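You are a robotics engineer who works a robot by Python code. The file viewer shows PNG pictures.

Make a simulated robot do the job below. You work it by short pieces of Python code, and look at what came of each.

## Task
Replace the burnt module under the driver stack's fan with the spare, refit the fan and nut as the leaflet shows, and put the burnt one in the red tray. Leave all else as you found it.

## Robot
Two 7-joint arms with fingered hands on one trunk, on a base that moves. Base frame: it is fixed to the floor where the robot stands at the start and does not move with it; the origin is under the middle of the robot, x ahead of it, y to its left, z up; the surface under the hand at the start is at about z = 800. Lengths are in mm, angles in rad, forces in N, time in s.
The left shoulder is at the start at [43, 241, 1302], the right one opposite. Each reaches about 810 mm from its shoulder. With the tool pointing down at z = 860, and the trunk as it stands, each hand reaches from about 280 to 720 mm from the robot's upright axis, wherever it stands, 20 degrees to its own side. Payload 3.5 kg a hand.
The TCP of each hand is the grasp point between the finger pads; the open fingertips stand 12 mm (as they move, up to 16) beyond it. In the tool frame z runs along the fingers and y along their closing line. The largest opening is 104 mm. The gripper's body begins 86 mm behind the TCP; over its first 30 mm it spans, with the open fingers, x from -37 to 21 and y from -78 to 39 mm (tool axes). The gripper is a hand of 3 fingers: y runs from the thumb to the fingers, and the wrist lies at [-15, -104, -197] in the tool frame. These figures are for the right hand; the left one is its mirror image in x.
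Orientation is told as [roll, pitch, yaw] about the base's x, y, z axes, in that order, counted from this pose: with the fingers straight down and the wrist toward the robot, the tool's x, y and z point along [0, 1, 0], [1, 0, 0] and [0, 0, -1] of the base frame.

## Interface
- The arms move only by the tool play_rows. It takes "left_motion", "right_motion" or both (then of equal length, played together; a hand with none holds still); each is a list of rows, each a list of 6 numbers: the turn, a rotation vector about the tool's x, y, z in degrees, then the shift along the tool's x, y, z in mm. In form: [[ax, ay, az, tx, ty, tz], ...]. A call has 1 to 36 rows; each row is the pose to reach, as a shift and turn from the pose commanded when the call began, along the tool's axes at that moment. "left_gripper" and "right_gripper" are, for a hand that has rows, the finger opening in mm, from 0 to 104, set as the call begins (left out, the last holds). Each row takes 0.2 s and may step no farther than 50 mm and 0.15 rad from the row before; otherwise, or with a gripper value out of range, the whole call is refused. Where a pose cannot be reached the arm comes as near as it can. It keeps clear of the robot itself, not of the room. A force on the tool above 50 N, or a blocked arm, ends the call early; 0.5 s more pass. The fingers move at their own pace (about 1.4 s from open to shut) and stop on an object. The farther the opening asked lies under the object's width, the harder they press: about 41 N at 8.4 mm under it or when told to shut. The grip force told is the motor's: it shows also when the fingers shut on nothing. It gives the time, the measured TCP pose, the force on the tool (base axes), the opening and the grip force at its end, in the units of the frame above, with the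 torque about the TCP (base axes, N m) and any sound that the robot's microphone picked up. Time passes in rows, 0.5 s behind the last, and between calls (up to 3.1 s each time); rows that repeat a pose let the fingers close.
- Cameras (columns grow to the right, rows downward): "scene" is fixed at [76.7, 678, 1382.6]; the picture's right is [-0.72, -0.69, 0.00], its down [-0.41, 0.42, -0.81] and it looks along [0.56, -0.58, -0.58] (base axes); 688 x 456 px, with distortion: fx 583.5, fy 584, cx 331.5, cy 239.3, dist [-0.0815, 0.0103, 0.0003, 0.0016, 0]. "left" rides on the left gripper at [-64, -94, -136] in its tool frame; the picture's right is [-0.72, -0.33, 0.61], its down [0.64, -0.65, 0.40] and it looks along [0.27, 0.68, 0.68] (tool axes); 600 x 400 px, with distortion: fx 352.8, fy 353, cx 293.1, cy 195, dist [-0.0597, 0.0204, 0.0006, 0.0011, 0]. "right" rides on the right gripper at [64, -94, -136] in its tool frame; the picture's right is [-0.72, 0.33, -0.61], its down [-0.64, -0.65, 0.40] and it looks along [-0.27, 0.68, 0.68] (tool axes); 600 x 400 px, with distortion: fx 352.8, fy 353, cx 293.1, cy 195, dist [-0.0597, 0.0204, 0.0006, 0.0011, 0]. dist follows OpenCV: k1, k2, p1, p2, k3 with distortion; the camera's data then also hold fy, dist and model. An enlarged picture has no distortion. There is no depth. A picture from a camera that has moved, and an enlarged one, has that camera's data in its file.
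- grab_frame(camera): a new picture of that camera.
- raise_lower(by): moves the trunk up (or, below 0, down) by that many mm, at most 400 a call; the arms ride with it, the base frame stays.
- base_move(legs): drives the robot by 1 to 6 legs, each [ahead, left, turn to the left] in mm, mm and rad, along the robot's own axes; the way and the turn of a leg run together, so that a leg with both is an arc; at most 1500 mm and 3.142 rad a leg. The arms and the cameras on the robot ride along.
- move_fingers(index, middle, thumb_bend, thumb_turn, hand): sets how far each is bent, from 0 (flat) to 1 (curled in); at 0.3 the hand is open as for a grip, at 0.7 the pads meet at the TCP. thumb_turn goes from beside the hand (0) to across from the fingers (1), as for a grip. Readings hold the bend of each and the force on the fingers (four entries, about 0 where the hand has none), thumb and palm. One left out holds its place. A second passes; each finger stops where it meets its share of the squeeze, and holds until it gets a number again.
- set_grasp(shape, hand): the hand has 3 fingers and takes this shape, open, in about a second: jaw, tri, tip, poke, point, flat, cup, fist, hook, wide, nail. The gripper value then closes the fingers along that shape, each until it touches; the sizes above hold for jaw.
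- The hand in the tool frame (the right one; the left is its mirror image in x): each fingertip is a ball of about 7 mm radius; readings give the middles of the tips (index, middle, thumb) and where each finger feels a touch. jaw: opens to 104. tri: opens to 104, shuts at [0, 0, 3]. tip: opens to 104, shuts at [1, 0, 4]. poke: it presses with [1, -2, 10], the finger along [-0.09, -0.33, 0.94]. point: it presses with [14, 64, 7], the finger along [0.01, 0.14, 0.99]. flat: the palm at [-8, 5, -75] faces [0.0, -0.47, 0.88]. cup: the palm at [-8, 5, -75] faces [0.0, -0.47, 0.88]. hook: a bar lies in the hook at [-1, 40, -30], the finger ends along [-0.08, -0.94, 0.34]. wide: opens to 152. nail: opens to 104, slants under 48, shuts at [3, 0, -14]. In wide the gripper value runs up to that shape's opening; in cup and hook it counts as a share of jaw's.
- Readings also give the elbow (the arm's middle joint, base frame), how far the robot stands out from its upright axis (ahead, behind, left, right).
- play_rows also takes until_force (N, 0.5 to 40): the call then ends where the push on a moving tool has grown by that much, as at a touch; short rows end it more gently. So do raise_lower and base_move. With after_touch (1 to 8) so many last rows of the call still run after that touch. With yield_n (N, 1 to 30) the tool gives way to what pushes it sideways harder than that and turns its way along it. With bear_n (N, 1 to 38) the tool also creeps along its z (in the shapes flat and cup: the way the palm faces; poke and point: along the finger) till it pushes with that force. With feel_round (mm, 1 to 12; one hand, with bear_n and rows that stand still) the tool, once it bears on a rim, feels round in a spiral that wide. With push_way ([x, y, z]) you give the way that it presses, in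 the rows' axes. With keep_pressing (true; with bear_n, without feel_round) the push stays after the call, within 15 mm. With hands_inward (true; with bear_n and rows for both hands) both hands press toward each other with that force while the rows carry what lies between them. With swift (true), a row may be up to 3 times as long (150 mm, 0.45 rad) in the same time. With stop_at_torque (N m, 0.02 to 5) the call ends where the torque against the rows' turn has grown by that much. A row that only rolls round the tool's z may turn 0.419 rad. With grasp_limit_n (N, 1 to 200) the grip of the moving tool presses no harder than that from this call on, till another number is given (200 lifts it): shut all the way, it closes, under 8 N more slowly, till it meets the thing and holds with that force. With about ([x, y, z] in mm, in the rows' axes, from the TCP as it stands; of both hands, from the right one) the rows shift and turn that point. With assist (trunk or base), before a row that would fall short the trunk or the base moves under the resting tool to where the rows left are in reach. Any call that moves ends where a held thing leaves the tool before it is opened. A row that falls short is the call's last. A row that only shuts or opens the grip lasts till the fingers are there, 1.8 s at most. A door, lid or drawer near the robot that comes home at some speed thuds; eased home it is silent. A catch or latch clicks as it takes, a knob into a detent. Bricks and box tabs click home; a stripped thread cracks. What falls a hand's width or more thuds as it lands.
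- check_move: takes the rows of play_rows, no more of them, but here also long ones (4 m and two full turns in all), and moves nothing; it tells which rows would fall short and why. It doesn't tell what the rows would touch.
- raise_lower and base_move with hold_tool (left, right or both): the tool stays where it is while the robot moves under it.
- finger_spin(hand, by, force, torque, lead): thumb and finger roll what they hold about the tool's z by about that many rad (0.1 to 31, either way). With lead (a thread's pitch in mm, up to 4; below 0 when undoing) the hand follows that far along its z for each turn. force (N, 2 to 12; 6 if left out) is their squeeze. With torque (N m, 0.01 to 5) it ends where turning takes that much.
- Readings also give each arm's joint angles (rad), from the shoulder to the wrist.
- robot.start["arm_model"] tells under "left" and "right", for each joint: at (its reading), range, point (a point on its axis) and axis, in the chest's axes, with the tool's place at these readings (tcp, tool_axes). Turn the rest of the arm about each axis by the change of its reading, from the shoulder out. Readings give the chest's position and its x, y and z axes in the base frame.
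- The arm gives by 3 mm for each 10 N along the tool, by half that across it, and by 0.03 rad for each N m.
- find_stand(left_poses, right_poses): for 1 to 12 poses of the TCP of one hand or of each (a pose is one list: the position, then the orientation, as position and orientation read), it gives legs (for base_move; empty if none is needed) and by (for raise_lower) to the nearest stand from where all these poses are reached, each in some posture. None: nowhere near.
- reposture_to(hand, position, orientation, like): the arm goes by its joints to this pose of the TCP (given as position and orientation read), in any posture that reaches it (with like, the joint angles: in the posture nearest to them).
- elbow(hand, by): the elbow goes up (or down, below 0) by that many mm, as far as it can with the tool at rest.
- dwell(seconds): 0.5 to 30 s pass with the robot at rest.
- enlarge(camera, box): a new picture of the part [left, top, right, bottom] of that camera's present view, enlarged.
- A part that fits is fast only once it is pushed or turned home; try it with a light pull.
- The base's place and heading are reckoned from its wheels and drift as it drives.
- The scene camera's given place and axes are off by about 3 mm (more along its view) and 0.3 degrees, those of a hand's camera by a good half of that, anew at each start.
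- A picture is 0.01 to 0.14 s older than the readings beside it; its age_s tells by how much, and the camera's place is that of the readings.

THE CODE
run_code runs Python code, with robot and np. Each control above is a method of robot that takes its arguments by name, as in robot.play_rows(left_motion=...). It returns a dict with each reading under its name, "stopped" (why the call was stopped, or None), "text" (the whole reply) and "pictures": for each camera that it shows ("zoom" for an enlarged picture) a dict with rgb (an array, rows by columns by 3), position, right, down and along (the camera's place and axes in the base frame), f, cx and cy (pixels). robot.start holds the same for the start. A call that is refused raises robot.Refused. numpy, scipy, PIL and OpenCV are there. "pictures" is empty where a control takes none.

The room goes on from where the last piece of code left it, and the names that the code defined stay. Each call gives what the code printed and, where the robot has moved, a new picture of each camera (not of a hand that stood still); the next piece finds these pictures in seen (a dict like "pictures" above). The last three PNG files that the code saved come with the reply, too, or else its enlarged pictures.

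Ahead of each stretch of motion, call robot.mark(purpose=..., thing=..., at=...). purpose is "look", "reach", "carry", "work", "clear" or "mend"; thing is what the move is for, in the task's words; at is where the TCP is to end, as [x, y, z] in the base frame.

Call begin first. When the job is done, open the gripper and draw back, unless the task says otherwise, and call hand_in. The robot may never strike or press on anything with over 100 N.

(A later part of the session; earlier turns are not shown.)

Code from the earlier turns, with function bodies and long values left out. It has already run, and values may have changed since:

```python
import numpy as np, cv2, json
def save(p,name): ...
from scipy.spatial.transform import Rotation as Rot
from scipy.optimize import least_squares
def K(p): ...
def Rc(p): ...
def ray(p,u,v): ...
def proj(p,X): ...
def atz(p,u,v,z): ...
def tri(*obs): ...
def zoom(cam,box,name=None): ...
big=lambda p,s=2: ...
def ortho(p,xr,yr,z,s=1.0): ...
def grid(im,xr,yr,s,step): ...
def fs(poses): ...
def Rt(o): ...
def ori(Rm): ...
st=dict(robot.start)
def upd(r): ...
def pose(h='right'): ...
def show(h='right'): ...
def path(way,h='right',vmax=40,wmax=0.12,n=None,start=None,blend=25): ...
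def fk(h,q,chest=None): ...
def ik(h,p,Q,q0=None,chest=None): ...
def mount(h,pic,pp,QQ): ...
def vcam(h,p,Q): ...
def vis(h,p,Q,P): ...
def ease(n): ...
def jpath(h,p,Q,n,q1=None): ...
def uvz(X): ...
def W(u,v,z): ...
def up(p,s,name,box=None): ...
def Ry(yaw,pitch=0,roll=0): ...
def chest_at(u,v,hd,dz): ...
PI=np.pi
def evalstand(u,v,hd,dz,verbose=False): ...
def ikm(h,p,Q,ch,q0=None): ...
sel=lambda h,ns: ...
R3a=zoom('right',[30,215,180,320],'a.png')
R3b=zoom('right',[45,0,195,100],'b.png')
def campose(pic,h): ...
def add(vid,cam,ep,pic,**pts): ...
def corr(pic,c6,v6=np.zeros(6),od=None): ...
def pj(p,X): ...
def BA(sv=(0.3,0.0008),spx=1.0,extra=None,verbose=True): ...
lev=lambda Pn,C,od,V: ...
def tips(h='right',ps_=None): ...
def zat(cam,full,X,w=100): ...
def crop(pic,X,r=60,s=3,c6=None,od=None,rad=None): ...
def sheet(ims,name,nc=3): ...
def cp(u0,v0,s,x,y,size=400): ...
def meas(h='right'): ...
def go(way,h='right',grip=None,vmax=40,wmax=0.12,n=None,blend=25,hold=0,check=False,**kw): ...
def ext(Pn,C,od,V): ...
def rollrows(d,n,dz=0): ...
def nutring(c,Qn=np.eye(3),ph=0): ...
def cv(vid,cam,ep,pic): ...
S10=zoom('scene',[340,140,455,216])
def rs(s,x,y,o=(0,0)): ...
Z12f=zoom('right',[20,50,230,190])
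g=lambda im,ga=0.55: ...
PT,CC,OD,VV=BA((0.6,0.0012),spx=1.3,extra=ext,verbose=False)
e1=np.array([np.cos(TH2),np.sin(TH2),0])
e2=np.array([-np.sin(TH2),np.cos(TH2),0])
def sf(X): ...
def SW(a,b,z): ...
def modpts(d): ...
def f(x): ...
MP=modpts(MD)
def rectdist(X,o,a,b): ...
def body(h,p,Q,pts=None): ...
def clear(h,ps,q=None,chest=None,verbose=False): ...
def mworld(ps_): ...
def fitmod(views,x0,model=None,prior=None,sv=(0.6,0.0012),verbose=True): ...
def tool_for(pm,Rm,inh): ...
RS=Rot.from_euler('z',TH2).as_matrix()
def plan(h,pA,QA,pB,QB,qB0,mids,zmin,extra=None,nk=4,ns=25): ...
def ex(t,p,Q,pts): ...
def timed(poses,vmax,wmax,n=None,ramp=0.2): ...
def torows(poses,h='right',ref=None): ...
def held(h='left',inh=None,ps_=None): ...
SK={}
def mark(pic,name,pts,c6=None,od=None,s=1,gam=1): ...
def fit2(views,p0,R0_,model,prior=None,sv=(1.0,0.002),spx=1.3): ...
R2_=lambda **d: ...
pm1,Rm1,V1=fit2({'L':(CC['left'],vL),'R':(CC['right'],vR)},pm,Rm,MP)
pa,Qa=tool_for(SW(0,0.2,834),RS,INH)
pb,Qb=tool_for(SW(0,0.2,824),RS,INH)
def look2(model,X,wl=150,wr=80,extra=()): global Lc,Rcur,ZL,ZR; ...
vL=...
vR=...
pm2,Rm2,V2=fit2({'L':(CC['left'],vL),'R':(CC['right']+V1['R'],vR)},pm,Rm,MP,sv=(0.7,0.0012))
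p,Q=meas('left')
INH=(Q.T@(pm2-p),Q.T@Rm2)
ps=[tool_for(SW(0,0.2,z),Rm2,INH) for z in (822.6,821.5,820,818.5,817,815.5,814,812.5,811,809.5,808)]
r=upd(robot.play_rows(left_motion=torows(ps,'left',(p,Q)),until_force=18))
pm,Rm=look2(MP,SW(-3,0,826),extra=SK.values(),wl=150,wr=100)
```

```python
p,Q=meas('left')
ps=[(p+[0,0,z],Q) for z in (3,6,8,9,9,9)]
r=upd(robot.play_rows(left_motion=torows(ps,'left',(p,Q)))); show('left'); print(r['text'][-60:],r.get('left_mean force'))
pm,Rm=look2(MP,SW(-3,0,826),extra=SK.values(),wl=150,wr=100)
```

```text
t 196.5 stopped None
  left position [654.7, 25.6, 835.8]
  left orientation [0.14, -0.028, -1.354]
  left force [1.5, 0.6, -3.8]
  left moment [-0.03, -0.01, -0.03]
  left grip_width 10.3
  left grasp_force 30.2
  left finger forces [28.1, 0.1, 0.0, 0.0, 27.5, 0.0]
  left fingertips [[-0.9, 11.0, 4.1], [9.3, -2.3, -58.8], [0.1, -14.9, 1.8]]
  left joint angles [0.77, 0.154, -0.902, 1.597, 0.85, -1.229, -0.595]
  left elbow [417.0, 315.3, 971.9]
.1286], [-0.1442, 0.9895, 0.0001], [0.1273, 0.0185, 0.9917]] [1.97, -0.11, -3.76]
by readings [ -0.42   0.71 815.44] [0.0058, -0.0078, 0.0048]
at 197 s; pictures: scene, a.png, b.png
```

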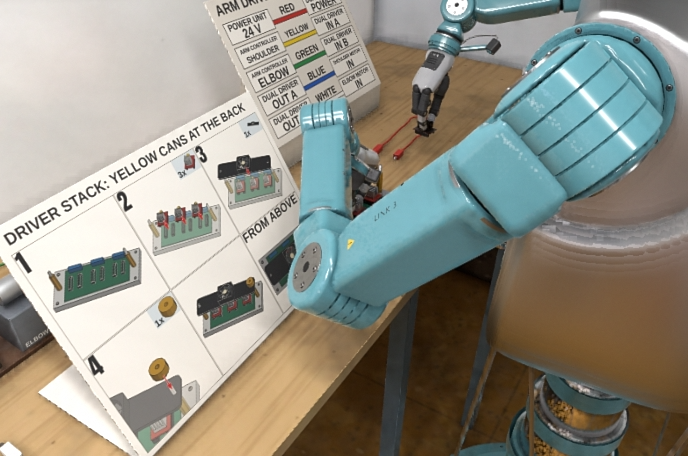

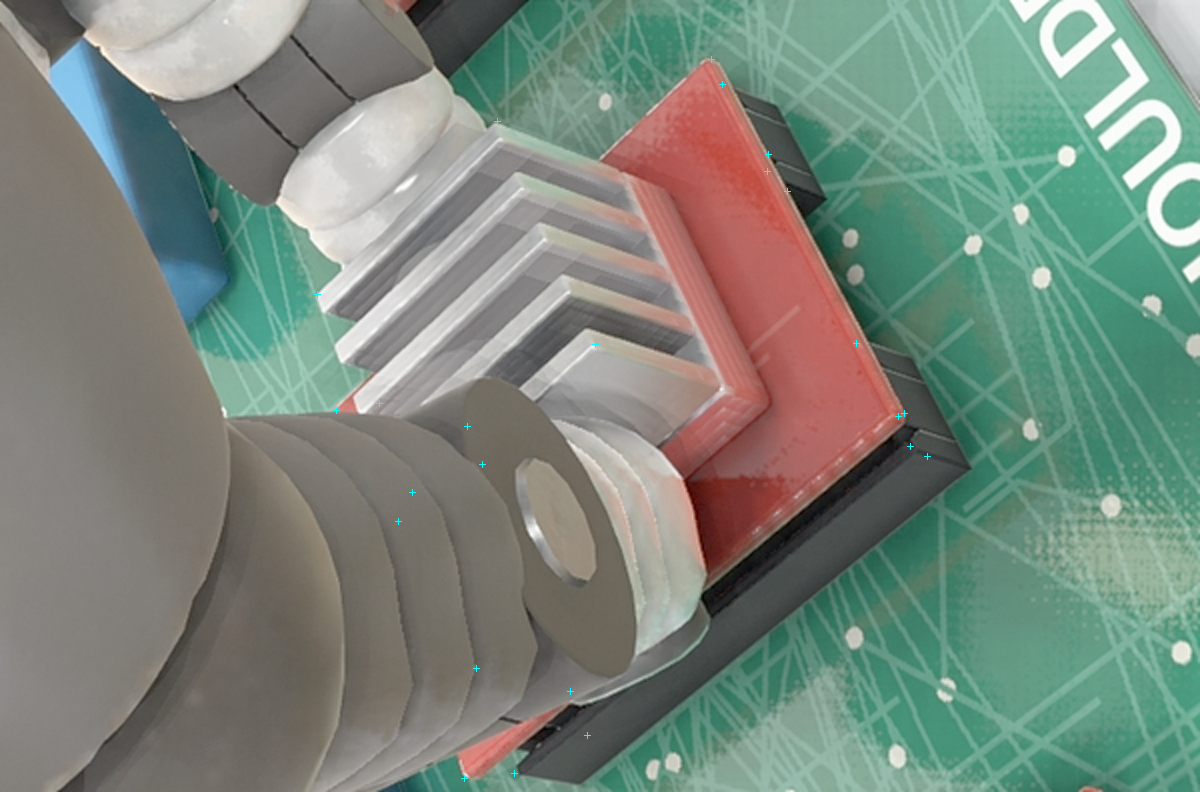

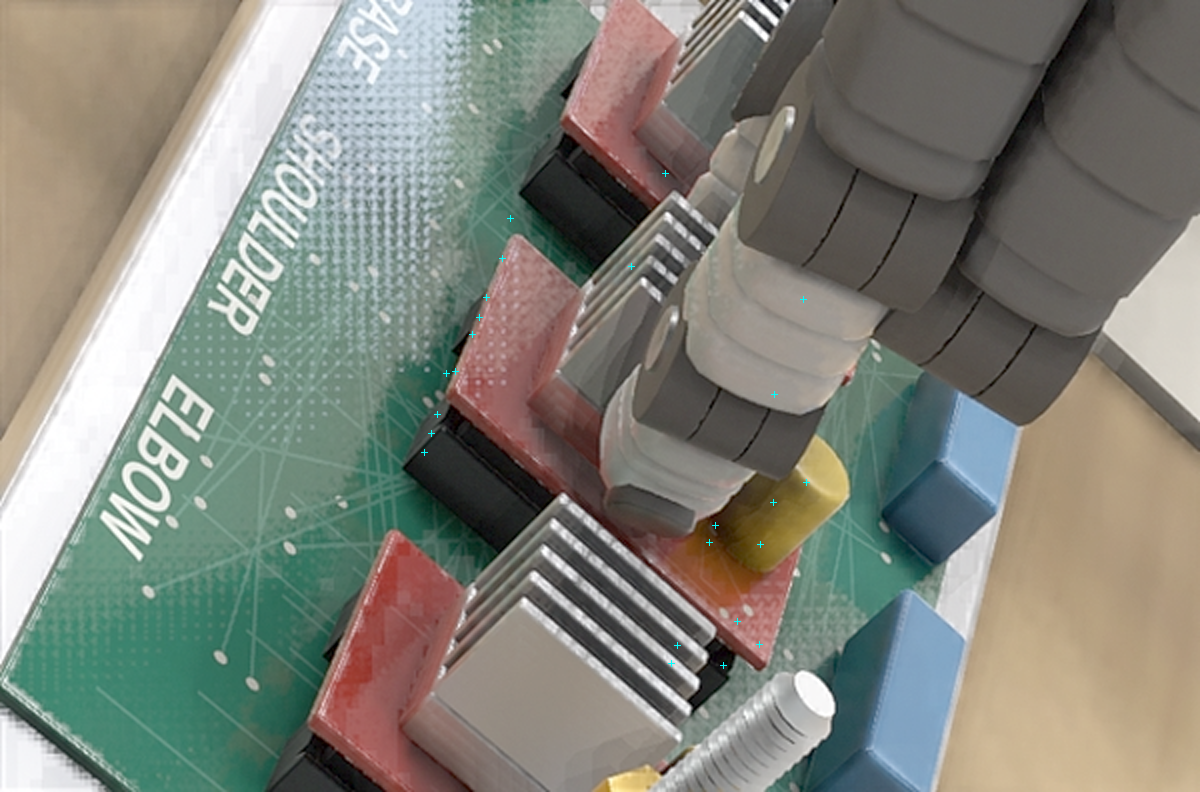

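```python
c3=cv('R3','right',1,R3a);c3b=cv('R3','right',1,R3b)
print('edges',[sf(atz(c3,*uv,857)) for uv in((469,40),(447,200),(20,80),(3,160),(100,268),(350,286))],[sf(atz(c3b,*uv,857)) for uv in((503,200),(485,330),(200,110),(150,270),(330,58),(440,115))])
Lc=robot.grab_frame(camera='left')['pictures']['left'];Lf=Lc
ZLa=zoom('left',[310,0,490,120]);ZLb=zoom('left',[440,60,600,180]);ZLc=zoom('left',[400,100,600,330]);ZLr={n:zat('left',Lc,PT[n]) for n in('FR','pinR')}
up(ZLa,2,'a.png');up(ZLb,2,'b.png')
sheet([crop(ZLr[n],PT[n],100,2,CC['left']) for n in ZLr],'c.png',2)
```

```text
edges [array([ 27.26, -63.2 , 857.  ]), array([ 27.03, -88.87, 857.  ]), array([-26.8 , -79.22, 857.  ]), array([-26.15, -89.68, 857.  ]), array([ -13.43, -102.01,  857.  ]), array([  15.68, -102.22,  857.  ])] [array([ 27.22,  85.48, 857.  ]), array([ 26.95,  48.83, 857.  ]), array([-26.4 ,  72.31, 857.  ]), array([-26.76,  32.11, 857.  ]), array([ -8.64, 101.54, 857.  ]), array([ 12.72, 100.95, 857.  ])]
at 197 s; pictures: a.png, b.png, c.png
```

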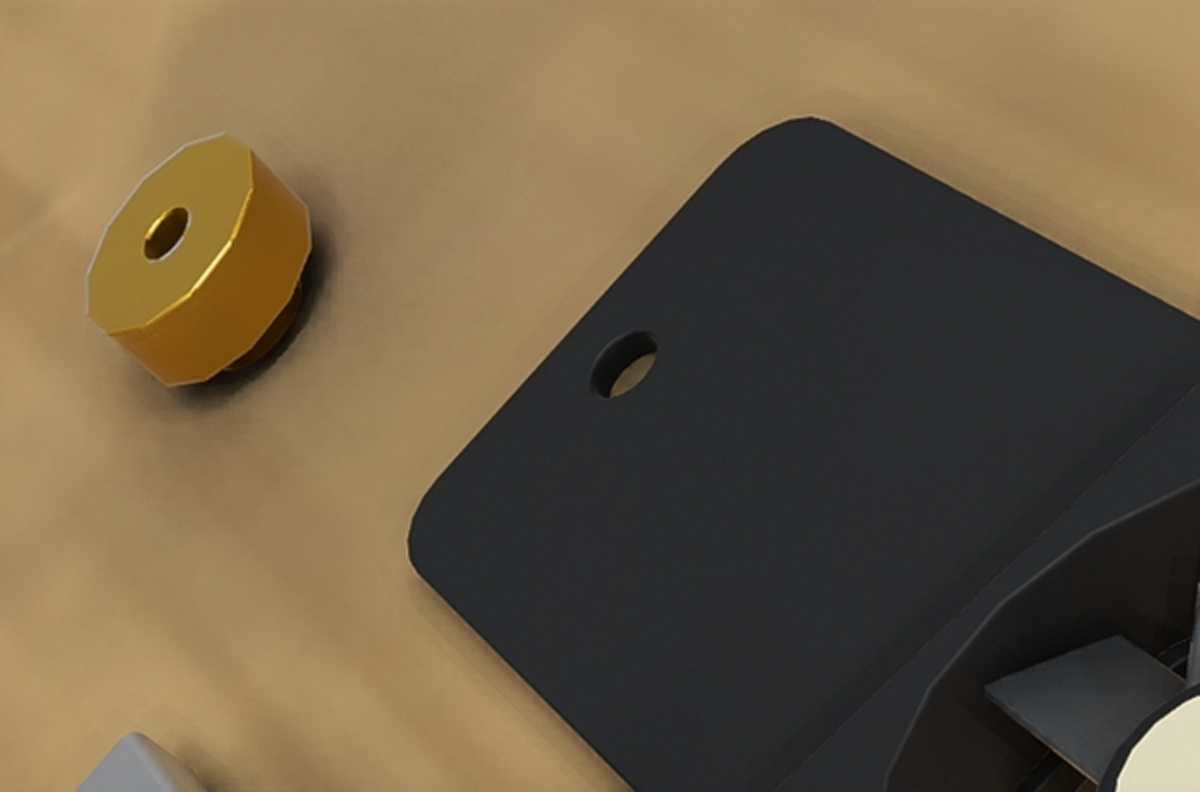

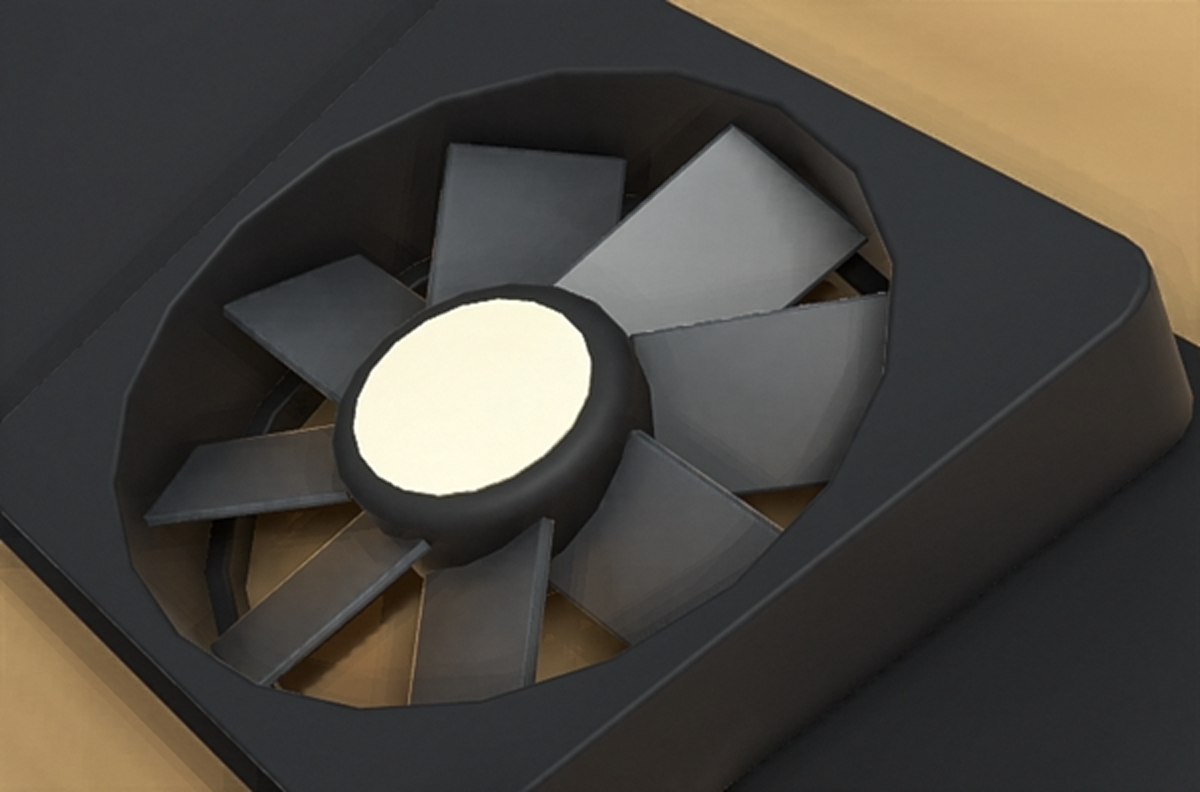

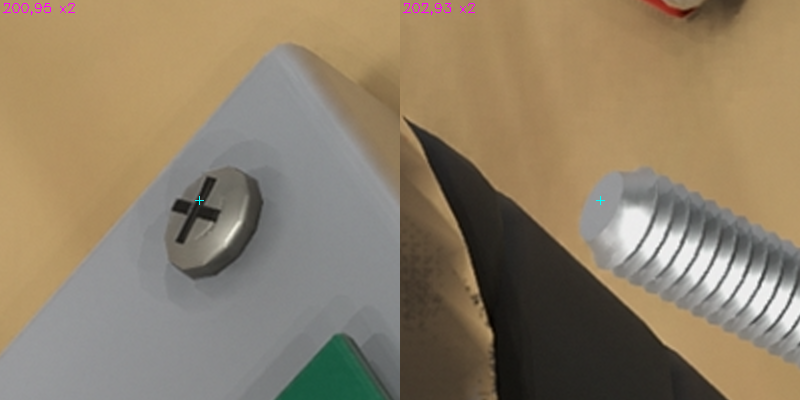

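```python
ca=corr(ZLa,CC['left']);cb=corr(ZLb,CC['left'])
hub=atz(cb,*rs(2,473,396),818.2);hole=atz(ca,*rs(2,624,364),804.6);nutT=atz(ca,*rs(2,167,234),817.8)
print(hub,hole,np.linalg.norm((hub-hole)[:2]),'yaw',np.arctan2(*(hub-hole)[[1,0]])-PI/2,'nut',nutT,sf(nutT))
e=[atz(ca,*rs(2,*uv),804.6) for uv in((850,133),(1190,315))];print('edge yaw',np.arctan2(*(e[1]-e[0])[[1,0]])-PI/2)
cR=corr(Z12f,CC['right'],VV['R12']);up(Z12f,2,'a.png')
cS=cv('S','scene',0,S10);print('nut by scene',atz(cS,*cp(519,238,4,1016,590),817.8),tri((cS,*cp(519,238,4,1016,590)),(ca,*rs(2,167,234))))
FY=np.arctan2(*(hub-hole)[[1,0]])-PI/2
QF=Rt([0.07,0,FY-PI/2]);PF=np.r_[hub[:2],814.3]-3.5*QF[:,2];print(PF)
p,Q=meas('left')
ps=path([(p+[0,0,30],None),(np.r_[PF[:2]+12*e1[:2],872],QF)],'left',vmax=26,start=(p,Q),blend=20)
q=clear('left',ps+[(PF,QF)]);print([sf(a).round().tolist() for a,b in ps])
```

```text
[550.84   6.49 818.2 ] [568.25 -82.89 804.6 ] 91.06740913419486 yaw 0.1923100704359466 nut [ 599.03 -139.66  817.8 ] [ -87.79 -154.03  817.8 ]
edge yaw 0.19008557717301278
nut by scene [ 598.76 -141.15  817.8 ] (array([ 599.59, -142.44,  816.54]), array([0.31, 0.31]))
[550.6    6.45 817.79]
[(36, ('wrist', 'leaf'), 0), (44, ('j7', 'leaf'), 0), (52, ('fore', 'leaf'), 0), (60, ('palm2', 'leaf'), 0), (73, ('thumb', 'leaf'), 0)]
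[[-2.0, -2.0, 843.0], [-4.0, -2.0, 861.0], [-25.0, -2.0, 868.0], [-48.0, -2.0, 869.0], [-70.0, -2.0, 870.0], [-89.0, -1.0, 872.0], [-96.0, -1.0, 872.0]]
at 197 s; pictures: a.png
```

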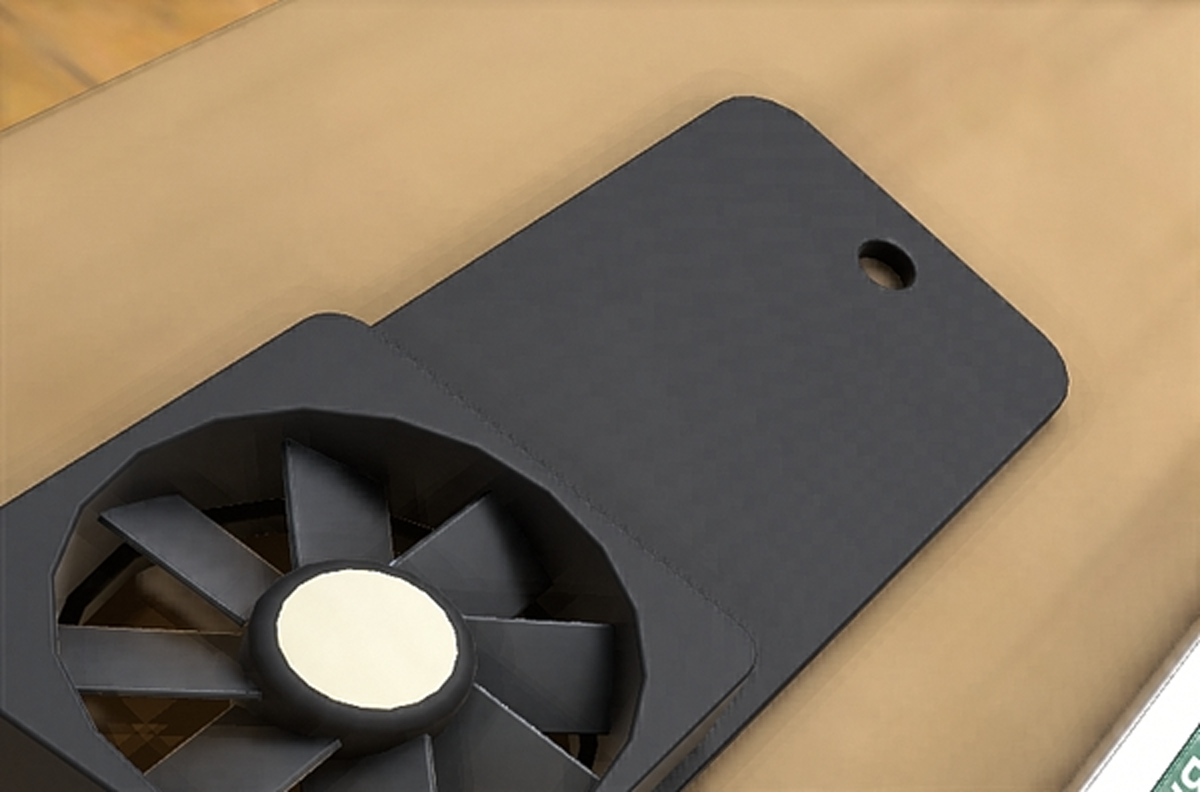

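```python
FY=0.191;QF=Rt([0.07,0,FY-PI/2]);PF=np.r_[550.7,6.0,814.3]-3.5*QF[:,2]
p,Q=meas('left')
robot.mark(purpose='clear',thing='spare module',at=list(np.r_[PF[:2]+12*e1[:2],872]))
ps=[(p-[0,0,1],Q)]*2+path([(p+[0,0,34],None),(np.r_[PF[:2]+12*e1[:2],872],QF)],'left',vmax=24,start=(p,Q),blend=18)
r=upd(robot.play_rows(left_motion=torows(ps,'left',(p,Q)),left_gripper=36)); print(r['stopped'],r['text'][-40:])
Lc=robot.grab_frame(camera='left')['pictures']['left'];Rcur=robot.grab_frame(camera='right')['pictures']['right']
Zs=zat('right',Rcur,SW(0,0,826),120);seat=[SW(0,0.2,815)+RS@v for v in MP.values()]
mark(Zs,'a.png',seat+[PT['pinR']],CC['right']+V1['R'],s=2,gam=0.7)
robot.mark(purpose='reach',thing='fan',at=list(PF))
r=upd(robot.set_grasp(shape='jaw',hand='left'))
r=go([(PF+[0,0,32],QF),(PF,QF)],'left',grip=72,vmax=13,blend=14); show('left'); print(meas('left')[0],PF)
Lc=robot.grab_frame(camera='left')['pictures']['left'];Z=zat('left',Lc,hub,240);mark(Z,'b.png',[hub]+tips('left'),CC['left'],s=2,gam=0.7)
```

```text
None 9895, 0.0001], [0.1269, 0.0184, 0.9917]]
t 201.9 stopped None
  left position [550.2, 6.8, 816.4]
  left orientation [0.068, 0.002, -1.386]
  left force [0.3, 0.5, -0.3]
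  left moment [0.03, -0.01, 0.0]
  left grip_width 74.6
  left grasp_force 0.1
  left finger forces [0.0, 0.1, 0.1, 0.1, 0.0, 0.0]
  left fingertips [[-6.2, 42.8, 4.1], [10.5, 43.3, 3.1], [-0.3, -43.1, 4.9]]
  left joint angles [0.611, 0.218, -1.016, 1.878, 0.74, -1.297, -0.403]
  left elbow [375.3, 328.7, 943.3]
[550.18   6.21 816.53] [550.46   5.95 817.79]
at 202 s; pictures: scene, left, a.png, b.png
```

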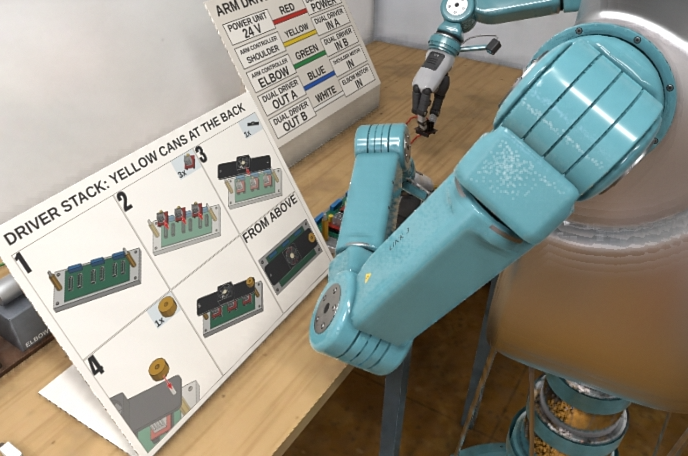

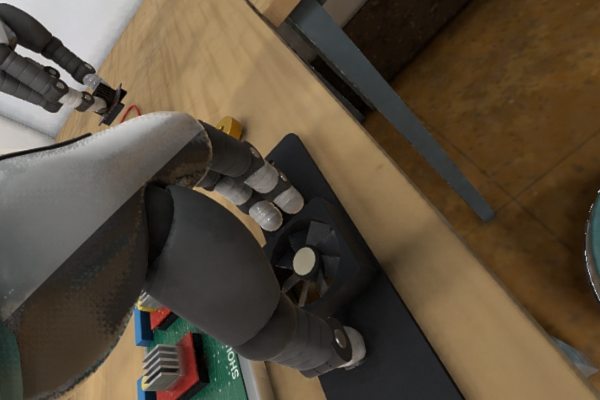

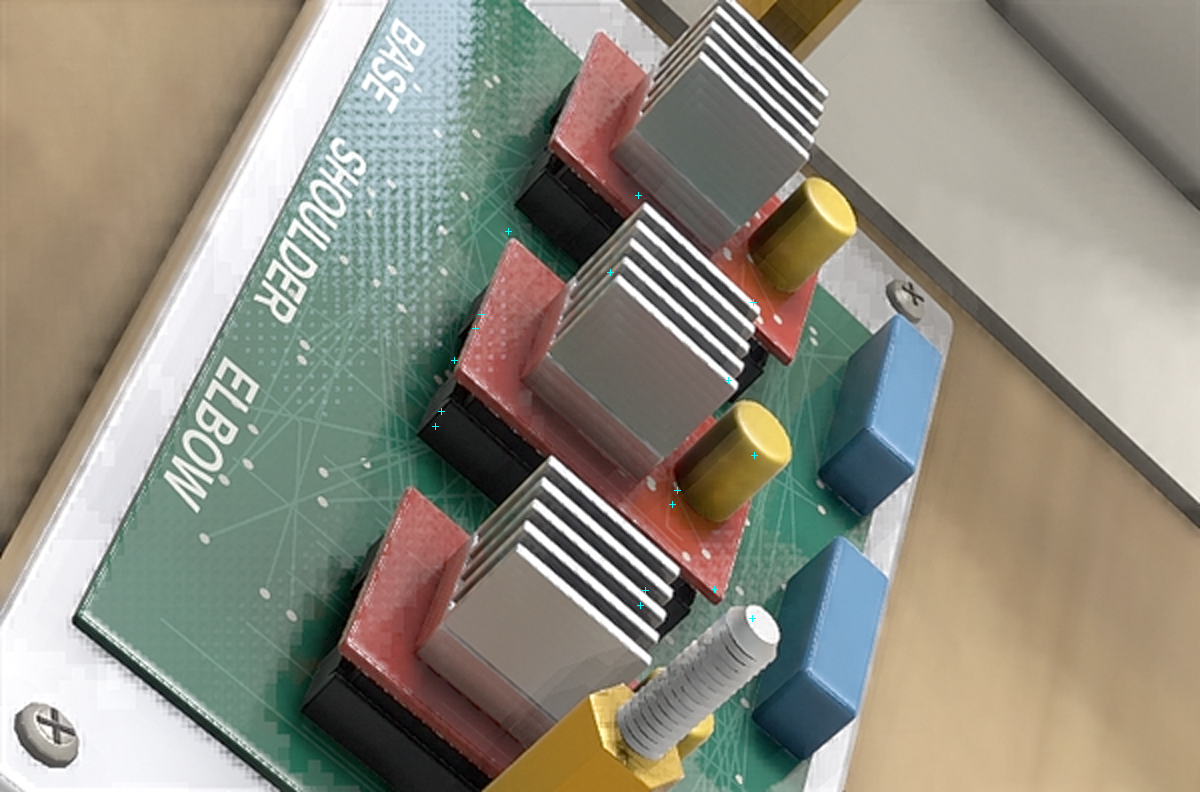

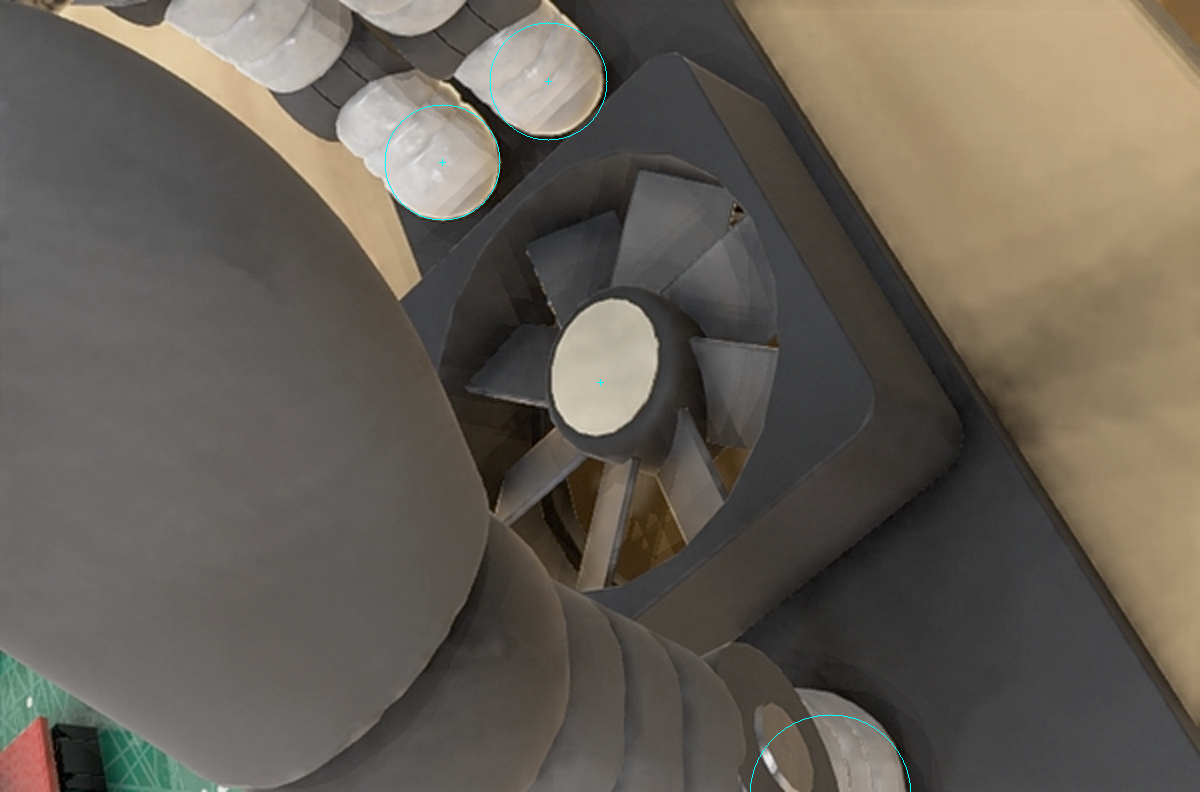

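```python
r=upd(robot.play_rows(left_motion=[[0,0,0,0,0.5,-1.0]],left_gripper=0,grasp_limit_n=16)); show('left')
p,Q=meas('left')
pf=np.r_[550.8,5.7,804.7];Rf=Rot.from_euler('z',FY).as_matrix()
INH=(Q.T@(pf-p),Q.T@Rf)
pa,Qa=tool_for(SW(0,0,879),RS,INH)
ps=path([(np.r_[p[:2]+10*e1[:2],pa[2]+8],Qa),(pa+[0,0,6]-8*e1,Qa),(pa,Qa)],'left',vmax=22,start=(p,Q),blend=30)
print([sf(a).round().tolist() for a,b in ps]);clear('left',ps+[tool_for(SW(0,0,857),RS,INH)])
if 38<st['left_grip_width']<52:
    robot.mark(purpose='carry',thing='fan',at=list(tool_for(SW(0,0,857),RS,INH)[0]))
    r=upd(robot.play_rows(left_motion=torows(ps,'left',(p,Q)))); show('left')
```

```text
t 202.6 stopped None
  left position [549.9, 5.5, 818.7]
  left orientation [0.07, 0.002, -1.385]
  left force [-0.3, 0.9, 0.0]
  left moment [0.02, 0.01, 0.0]
  left grip_width 66.3
  left grasp_force 0.1
  left finger forces [0.0, 0.0, 0.0, 0.0, 0.0, 0.0]
  left fingertips [[-5.8, 36.6, 3.7], [11.1, 36.6, 4.4], [0.4, -40.8, 3.1]]
  left joint angles [0.613, 0.215, -1.016, 1.878, 0.738, -1.299, -0.4]
  left elbow [377.2, 329.0, 944.3]
[[-107.0, -2.0, 822.0], [-106.0, -2.0, 833.0], [-104.0, -2.0, 852.0], [-101.0, -2.0, 873.0], [-93.0, -2.0, 891.0], [-74.0, -2.0, 899.0], [-53.0, -1.0, 899.0], [-32.0, -1.0, 899.0], [-14.0, -0.0, 898.0], [-3.0, -0.0, 895.0], [-0.0, -0.0, 892.0]]
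[(35, ('wrist', 'leaf'), 11), (47, ('j7', 'leaf'), 11), (50, ('fore', 'leaf'), 11), (63, ('palm2', 'leaf'), 11), (73, ('thumb', 'leaf'), 11)]
at 203 s; pictures: scene, left
```

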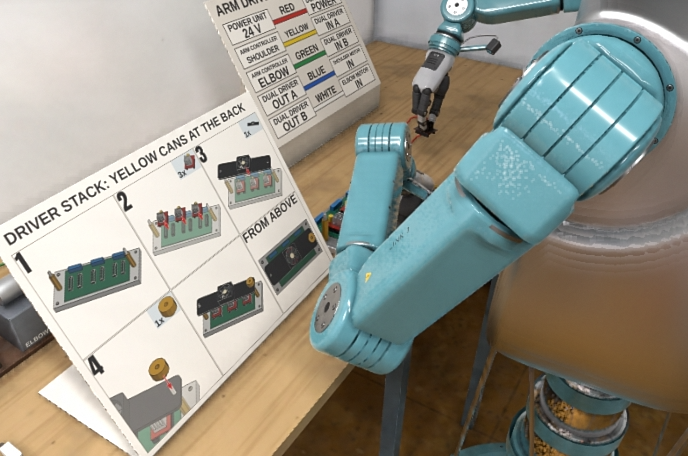

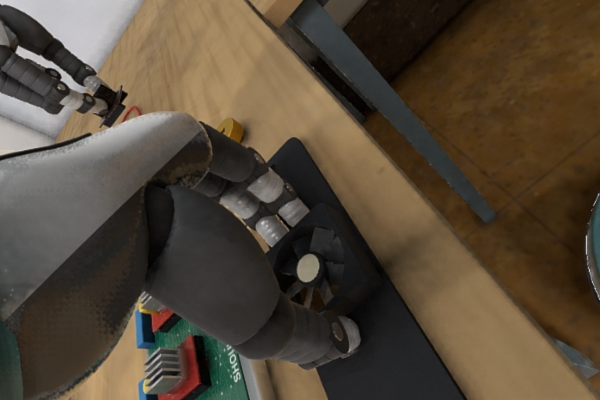

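```python
r=upd(robot.dwell(seconds=0.7)); show('left')
if 38<st['left_grip_width']<52 and st['left_grasp_force']>12:
    p,Q=meas('left');INH=(Q.T@(pf-p),Q.T@Rf)
    pa,Qa=tool_for(SW(0,0,879),RS,INH)
    ps=path([(np.r_[p[:2]+10*e1[:2],pa[2]+8],Qa),(pa+[0,0,6]-8*e1,Qa),(pa,Qa)],'left',vmax=22,start=(p,Q),blend=30)
    robot.mark(purpose='carry',thing='fan',at=list(tool_for(SW(0,0,857),RS,INH)[0]))
    r=upd(robot.play_rows(left_motion=torows(ps,'left',(p,Q)))); show('left')
```

```text
t 203.9 stopped None
  left position [550.0, 5.7, 818.5]
  left orientation [0.07, 0.002, -1.385]
  left force [0.8, 0.2, 0.6]
  left moment [-0.04, 0.01, 0.0]
  left grip_width 42.9
  left grasp_force 15.5
  left finger forces [8.2, 4.8, 0.1, 0.0, 13.1, 0.1]
  left fingertips [[-6.9, 24.2, 3.5], [11.5, 24.3, 3.5], [-0.3, -35.1, 3.0]]
  left joint angles [0.613, 0.215, -1.016, 1.878, 0.738, -1.299, -0.4]
  left elbow [377.2, 329.0, 944.3]
t 206.6 stopped None
  left position [654.8, 26.8, 893.0]
  left orientation [0.067, -0.003, -1.385]
  left force [-1.0, 1.1, -1.1]
  left moment [0.01, 0.0, 0.03]
  left grip_width 40.0
  left grasp_force 15.7
  left finger forces [9.7, 6.6, 0.0, 0.0, 16.1, 0.1]
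  left fingertips [[-6.9, 24.2, 3.5], [11.3, 24.6, 4.2], [0.7, -36.0, 2.9]]
  left joint angles [0.894, 0.124, -0.864, 1.609, 0.972, -1.403, -0.536]
  left elbow [446.8, 313.2, 998.0]
at 207 s; pictures: scene, left
```

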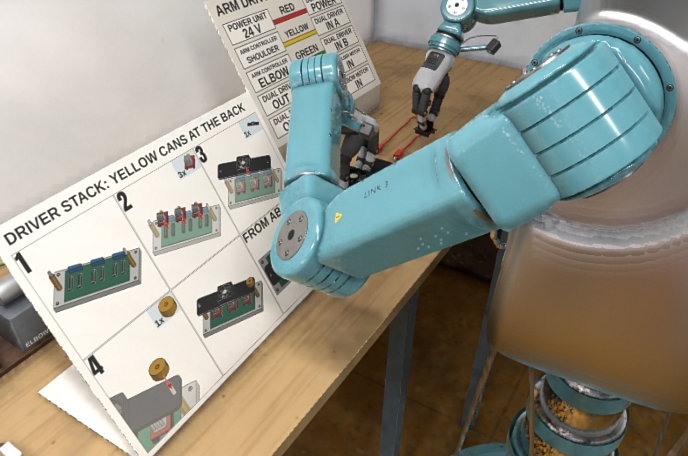

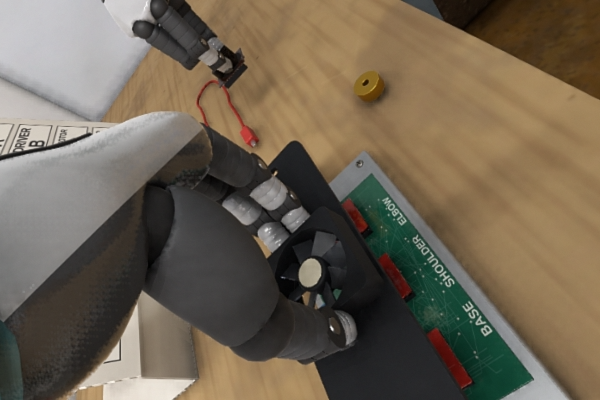

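```python
Lc=robot.grab_frame(camera='left')['pictures']['left'];Rcur=robot.grab_frame(camera='right')['pictures']['right']
PM=dict(hub=np.array([0,0,13.55]),holeR=np.array([0,-92,0.]),holeL=np.array([0,92,0.]))
pm,Rm=held('left');pm=pm+5*e2
out=[pm+Rm@np.array([a,b,0]) for a in(-27,27) for b in np.arange(-90,91,30)]+[pm+Rm@np.array([a,b,0]) for a in(-15,0,15) for b in(-102,102)]+[pm+Rm@v for v in PM.values()]
ZRa=zoom('right',[280,0,430,130]);mark(ZRa,'a.png',out+[PT['pinR'],PT['pinL']],CC['right'],s=2,gam=0.6)
ZLa=zoom('left',[225,130,405,250]);mark(ZLa,'b.png',out+[PT['FR']],CC['left'],s=2,gam=0.6)
ZLb=zoom('left',[270,230,540,400]);mark(ZLb,'c.png',out+[SW(0,0.2,815)+RS@MP[k] for k in('pFL','pFR')],CC['left'],s=2,gam=0.6)
```

```text
at 207 s; pictures: a.png, b.png, c.png
```

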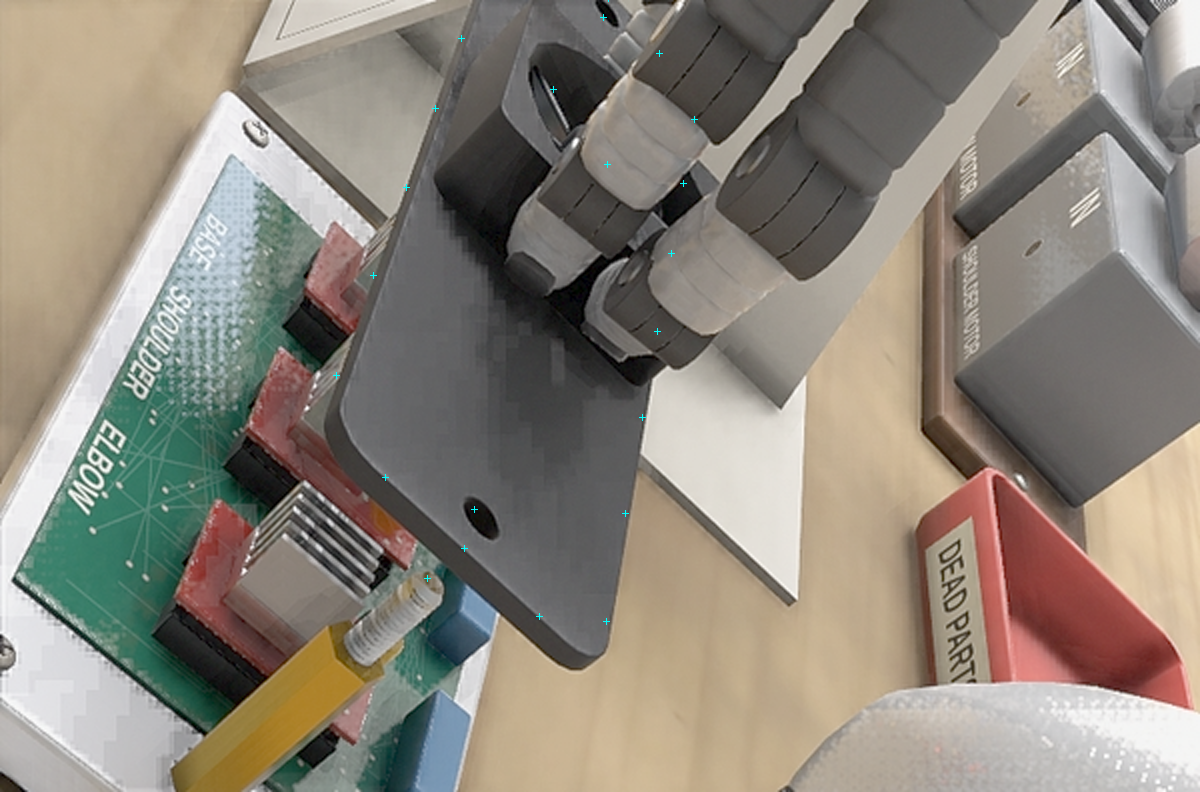

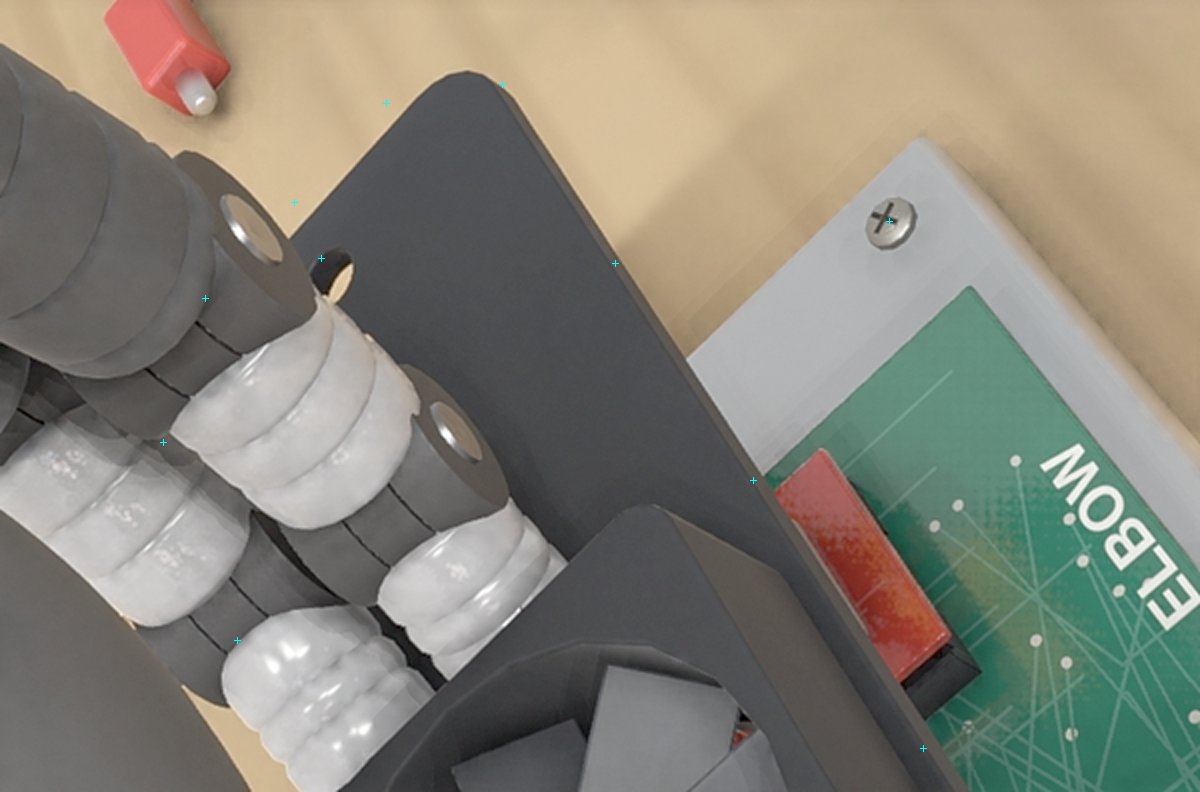

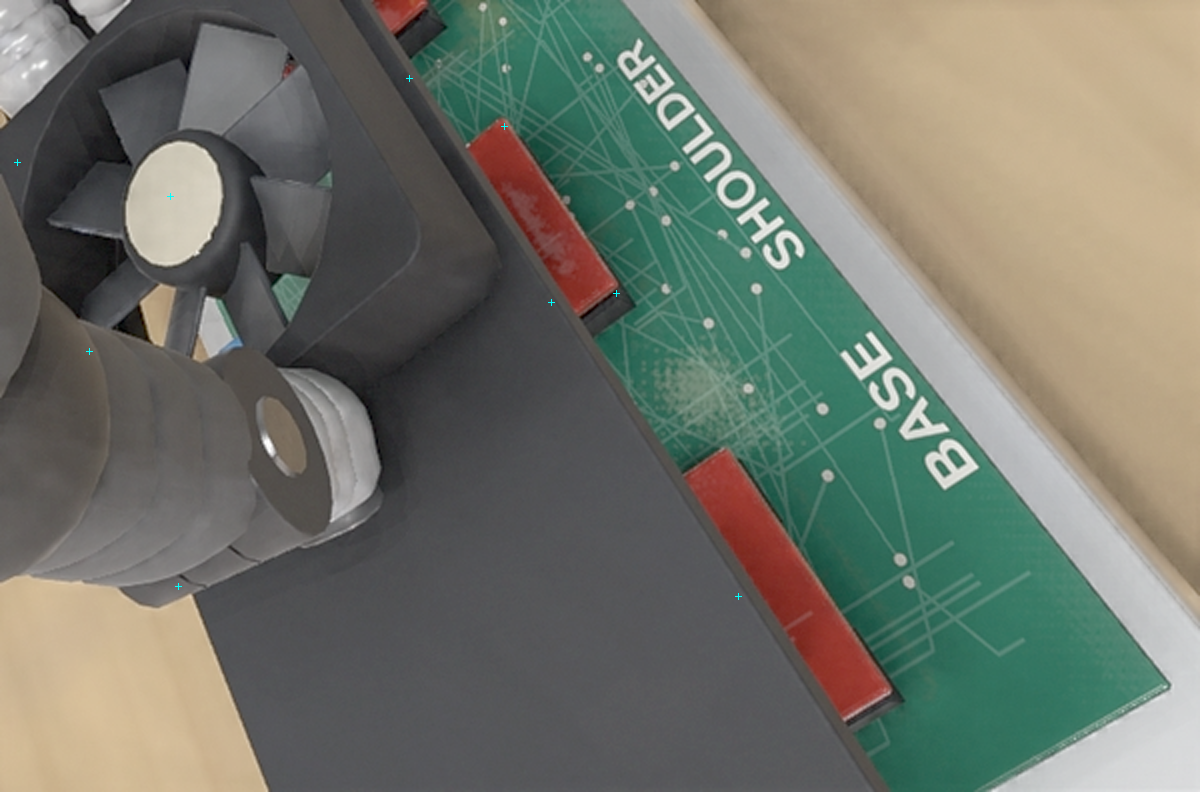

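```python
for k in('pFL','pFR','pBR','hFL','hFR','hBR','hBL'): SK['m'+k]=SW(0,0.2,815)+RS@MP[k]
EDG={'back':([27,0,0],[0,1,0]),'front':([-27,0,0],[0,1,0]),'frontb':([-27,0,-4],[0,1,0]),'right':([0,-102,0],[1,0,0]),'rightb':([0,-102,-4],[1,0,0])}
def fit3(views,p0,R0_,model,prior=None,sv=(1.0,0.002),spx=1.3):
    LM=dict(PT);LM.update(SK);ids=list(views)
    def f(x):
        Rm=Rot.from_rotvec(x[3:6]).as_matrix()@R0_;r=[]
        for i,k in enumerate(ids):
            v6=x[6+6*i:12+6*i];c6,L_=views[k]
            for pic,ob,kind in L_:
                cam=corr(pic,c6,v6)
                if kind=='edge':
                    for n,uv in ob:
                        o,d=ray(cam,*uv);a=x[:3]+Rm@np.array(EDG[n][0]);b=Rm@np.array(EDG[n][1]);nn=np.cross(d,b);r.append((a-o)@nn/np.linalg.norm(nn)/0.3)
                    continue
                for n,uv in ob.items():
                    X=x[:3]+Rm@model[n] if kind else LM[n];d=(X-cam['position'])@cam['along']
                    r+=list((pj(cam,X)-uv)/np.hypot(spx,0.12*cam['f']/d))
            r+=list(v6[:3]/sv[0])+list(v6[3:]/sv[1])
        if prior: r+=list(prior(x[:3],Rm))
        return np.array(r)
    s=least_squares(f,np.r_[p0,np.zeros(3+6*len(ids))],x_scale='jac');sd=np.sqrt(np.diag(np.linalg.inv(s.jac.T@s.jac)))
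    Rm=Rot.from_rotvec(s.x[3:6]).as_matrix()@R0_
    print('stack frame',sf(s.x[:3]),'rpy',Rot.from_matrix(RS.T@Rm).as_euler('xyz').round(4).tolist(),'sd',sd[:3],sd[3:6].round(4).tolist(),'cost',round(2*s.cost,1),'n',len(s.fun)-len(s.x))
    V=dict(zip(ids,s.x[6:].reshape(-1,6)));print({k:(v[:3].round(2).tolist(),(v[3:]*1000).round(1).tolist()) for k,v in V.items()})
    return s.x[:3],Rm,V
E_=lambda *l:[(n,rs(2,x,y)) for n,x,y in l]
vL=[(ZLa,R2_(holeR=(333,277)),True),(ZLb,R2_(hub=(174,203)),True),(ZLa,R2_(FR=(886,215)),False),(ZLb,R2_(mpFR=(501,119),mpFL=(616,284)),False),
    (ZLa,E_(('right',300,228),('right',410,110),('frontb',520,108),('frontb',765,477)),'edge'),(ZLb,E_(('back',197,597),('back',268,790),('frontb',468,147),('frontb',888,790)),'edge')]
vR=[(ZRa,R2_(holeR=(481,518),holeL=(607,12)),True),(ZRa,R2_(pinR=(428,585),FL=(259,127),mpFL=(279,348),mpFR=(244,428),mpBR=(410,563)),False),
    (ZRa,E_(('back',648,400),('back',608,645),('rightb',350,480),('rightb',555,660)),'edge')]
ZRr={n:zat('right',Rcur,PT[n]) for n in('FR','BR')};sheet([crop(ZRr[n],PT[n],100,2,CC['right']) for n in ZRr],'a.png',2)
pm3,Rm3,V3=fit3({'L':(CC['left'],vL),'R':(CC['right'],vR)},pm,Rm,PM)
print('holes',sf(pm3+Rm3@PM['holeR']),sf(pm3+Rm3@PM['holeL']))
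```

```text
stack frame [ -1.48   6.33 879.91] rpy [0.0062, 0.0137, 0.0121] sd [0.23 0.31 0.3 ] [0.0027, 0.0077, 0.0023] cost 29.6 n 30
{'L': ([-0.33, 0.6, -2.24], [-0.5, -0.1, 0.6]), 'R': ([-0.32, -0.54, 0.06], [0.8, -0.5, 0.6])}
holes [ -0.38 -85.66 879.35] [ -2.59  98.32 880.48]
at 207 s; pictures: a.png
```

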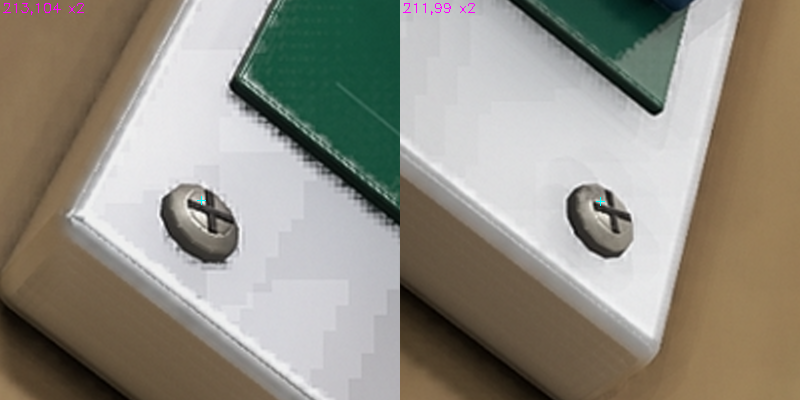

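```python
vR+=[(ZRr['FR'],dict(FR=cp(213,100,2,209,212)),False),(ZRr['BR'],dict(BR=cp(211,99,2,612,213)),False)]
pm3,Rm3,V3=fit3({'L':(CC['left'],vL),'R':(CC['right'],vR)},pm,Rm,PM)
p,Q=meas('left');INH=(Q.T@(pm3-p),Q.T@Rm3)
pa,Qa=tool_for(SW(0,0,875.5),RS,INH)
r=go([(pa,Qa)],'left',n=4); show('left')
def lookplate():
    global Lc,Rcur,ZRa,ZLa,ZLb,ZRr
    Lc=robot.grab_frame(camera='left')['pictures']['left'];Rcur=robot.grab_frame(camera='right')['pictures']['right']
    pm,Rm=held('left')
    out=[pm+Rm@np.array([a,b,0]) for a in(-27,27) for b in np.arange(-90,91,30)]+[pm+Rm@np.array([a,b,0]) for a in(-15,0,15) for b in(-102,102)]+[pm+Rm@v for v in PM.values()]
    ZRa=zoom('right',[280,0,430,130]);mark(ZRa,'a.png',out+[PT['pinR'],PT['pinL']],CC['right']+V3['R'],s=2,gam=0.6)
    ZLa=zoom('left',[225,130,405,250]);mark(ZLa,'b.png',out+[PT['FR']],CC['left'],s=2,gam=0.6)
    ZLb=zoom('left',[270,230,540,400]);mark(ZLb,'c.png',out+[SK['mpFL'],SK['mpFR']],CC['left'],s=2,gam=0.6)
    print('by readings',sf(pm),Rot.from_matrix(RS.T@Rm).as_euler('xyz').round(4).tolist());return pm,Rm
pm,Rm=lookplate()
```

```text
stack frame [ -1.51   6.22 879.73] rpy [0.0065, 0.015, 0.012] sd [0.22 0.3  0.29] [0.0026, 0.0075, 0.0023] cost 36.4 n 34
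{'L': ([-0.22, 0.6, -2.05], [-0.5, -0.2, 0.7]), 'R': ([-0.59, -0.31, 0.4], [1.4, -0.3, 0.7])}
t 207.8 stopped None
  left position [656.9, 20.6, 888.6]
  left orientation [0.078, -0.002, -1.394]
  left force [-0.9, -1.0, -1.2]
  left moment [-0.02, 0.02, 0.0]
  left grip_width 40.0
  left grasp_force 16.3
  left finger forces [9.7, 6.5, 0.1, 0.1, 16.2, 0.0]
  left fingertips [[-6.9, 24.2, 3.5], [11.3, 24.6, 4.2], [0.7, -36.0, 2.9]]
  left joint angles [0.894, 0.11, -0.874, 1.585, 0.96, -1.382, -0.555]
  left elbow [445.3, 307.8, 997.8]
by readings [  0.53  -0.87 874.33] [0.0055, 0.0044, 0.0038]
at 208 s; pictures: scene, left, a.png, b.png, c.png
```

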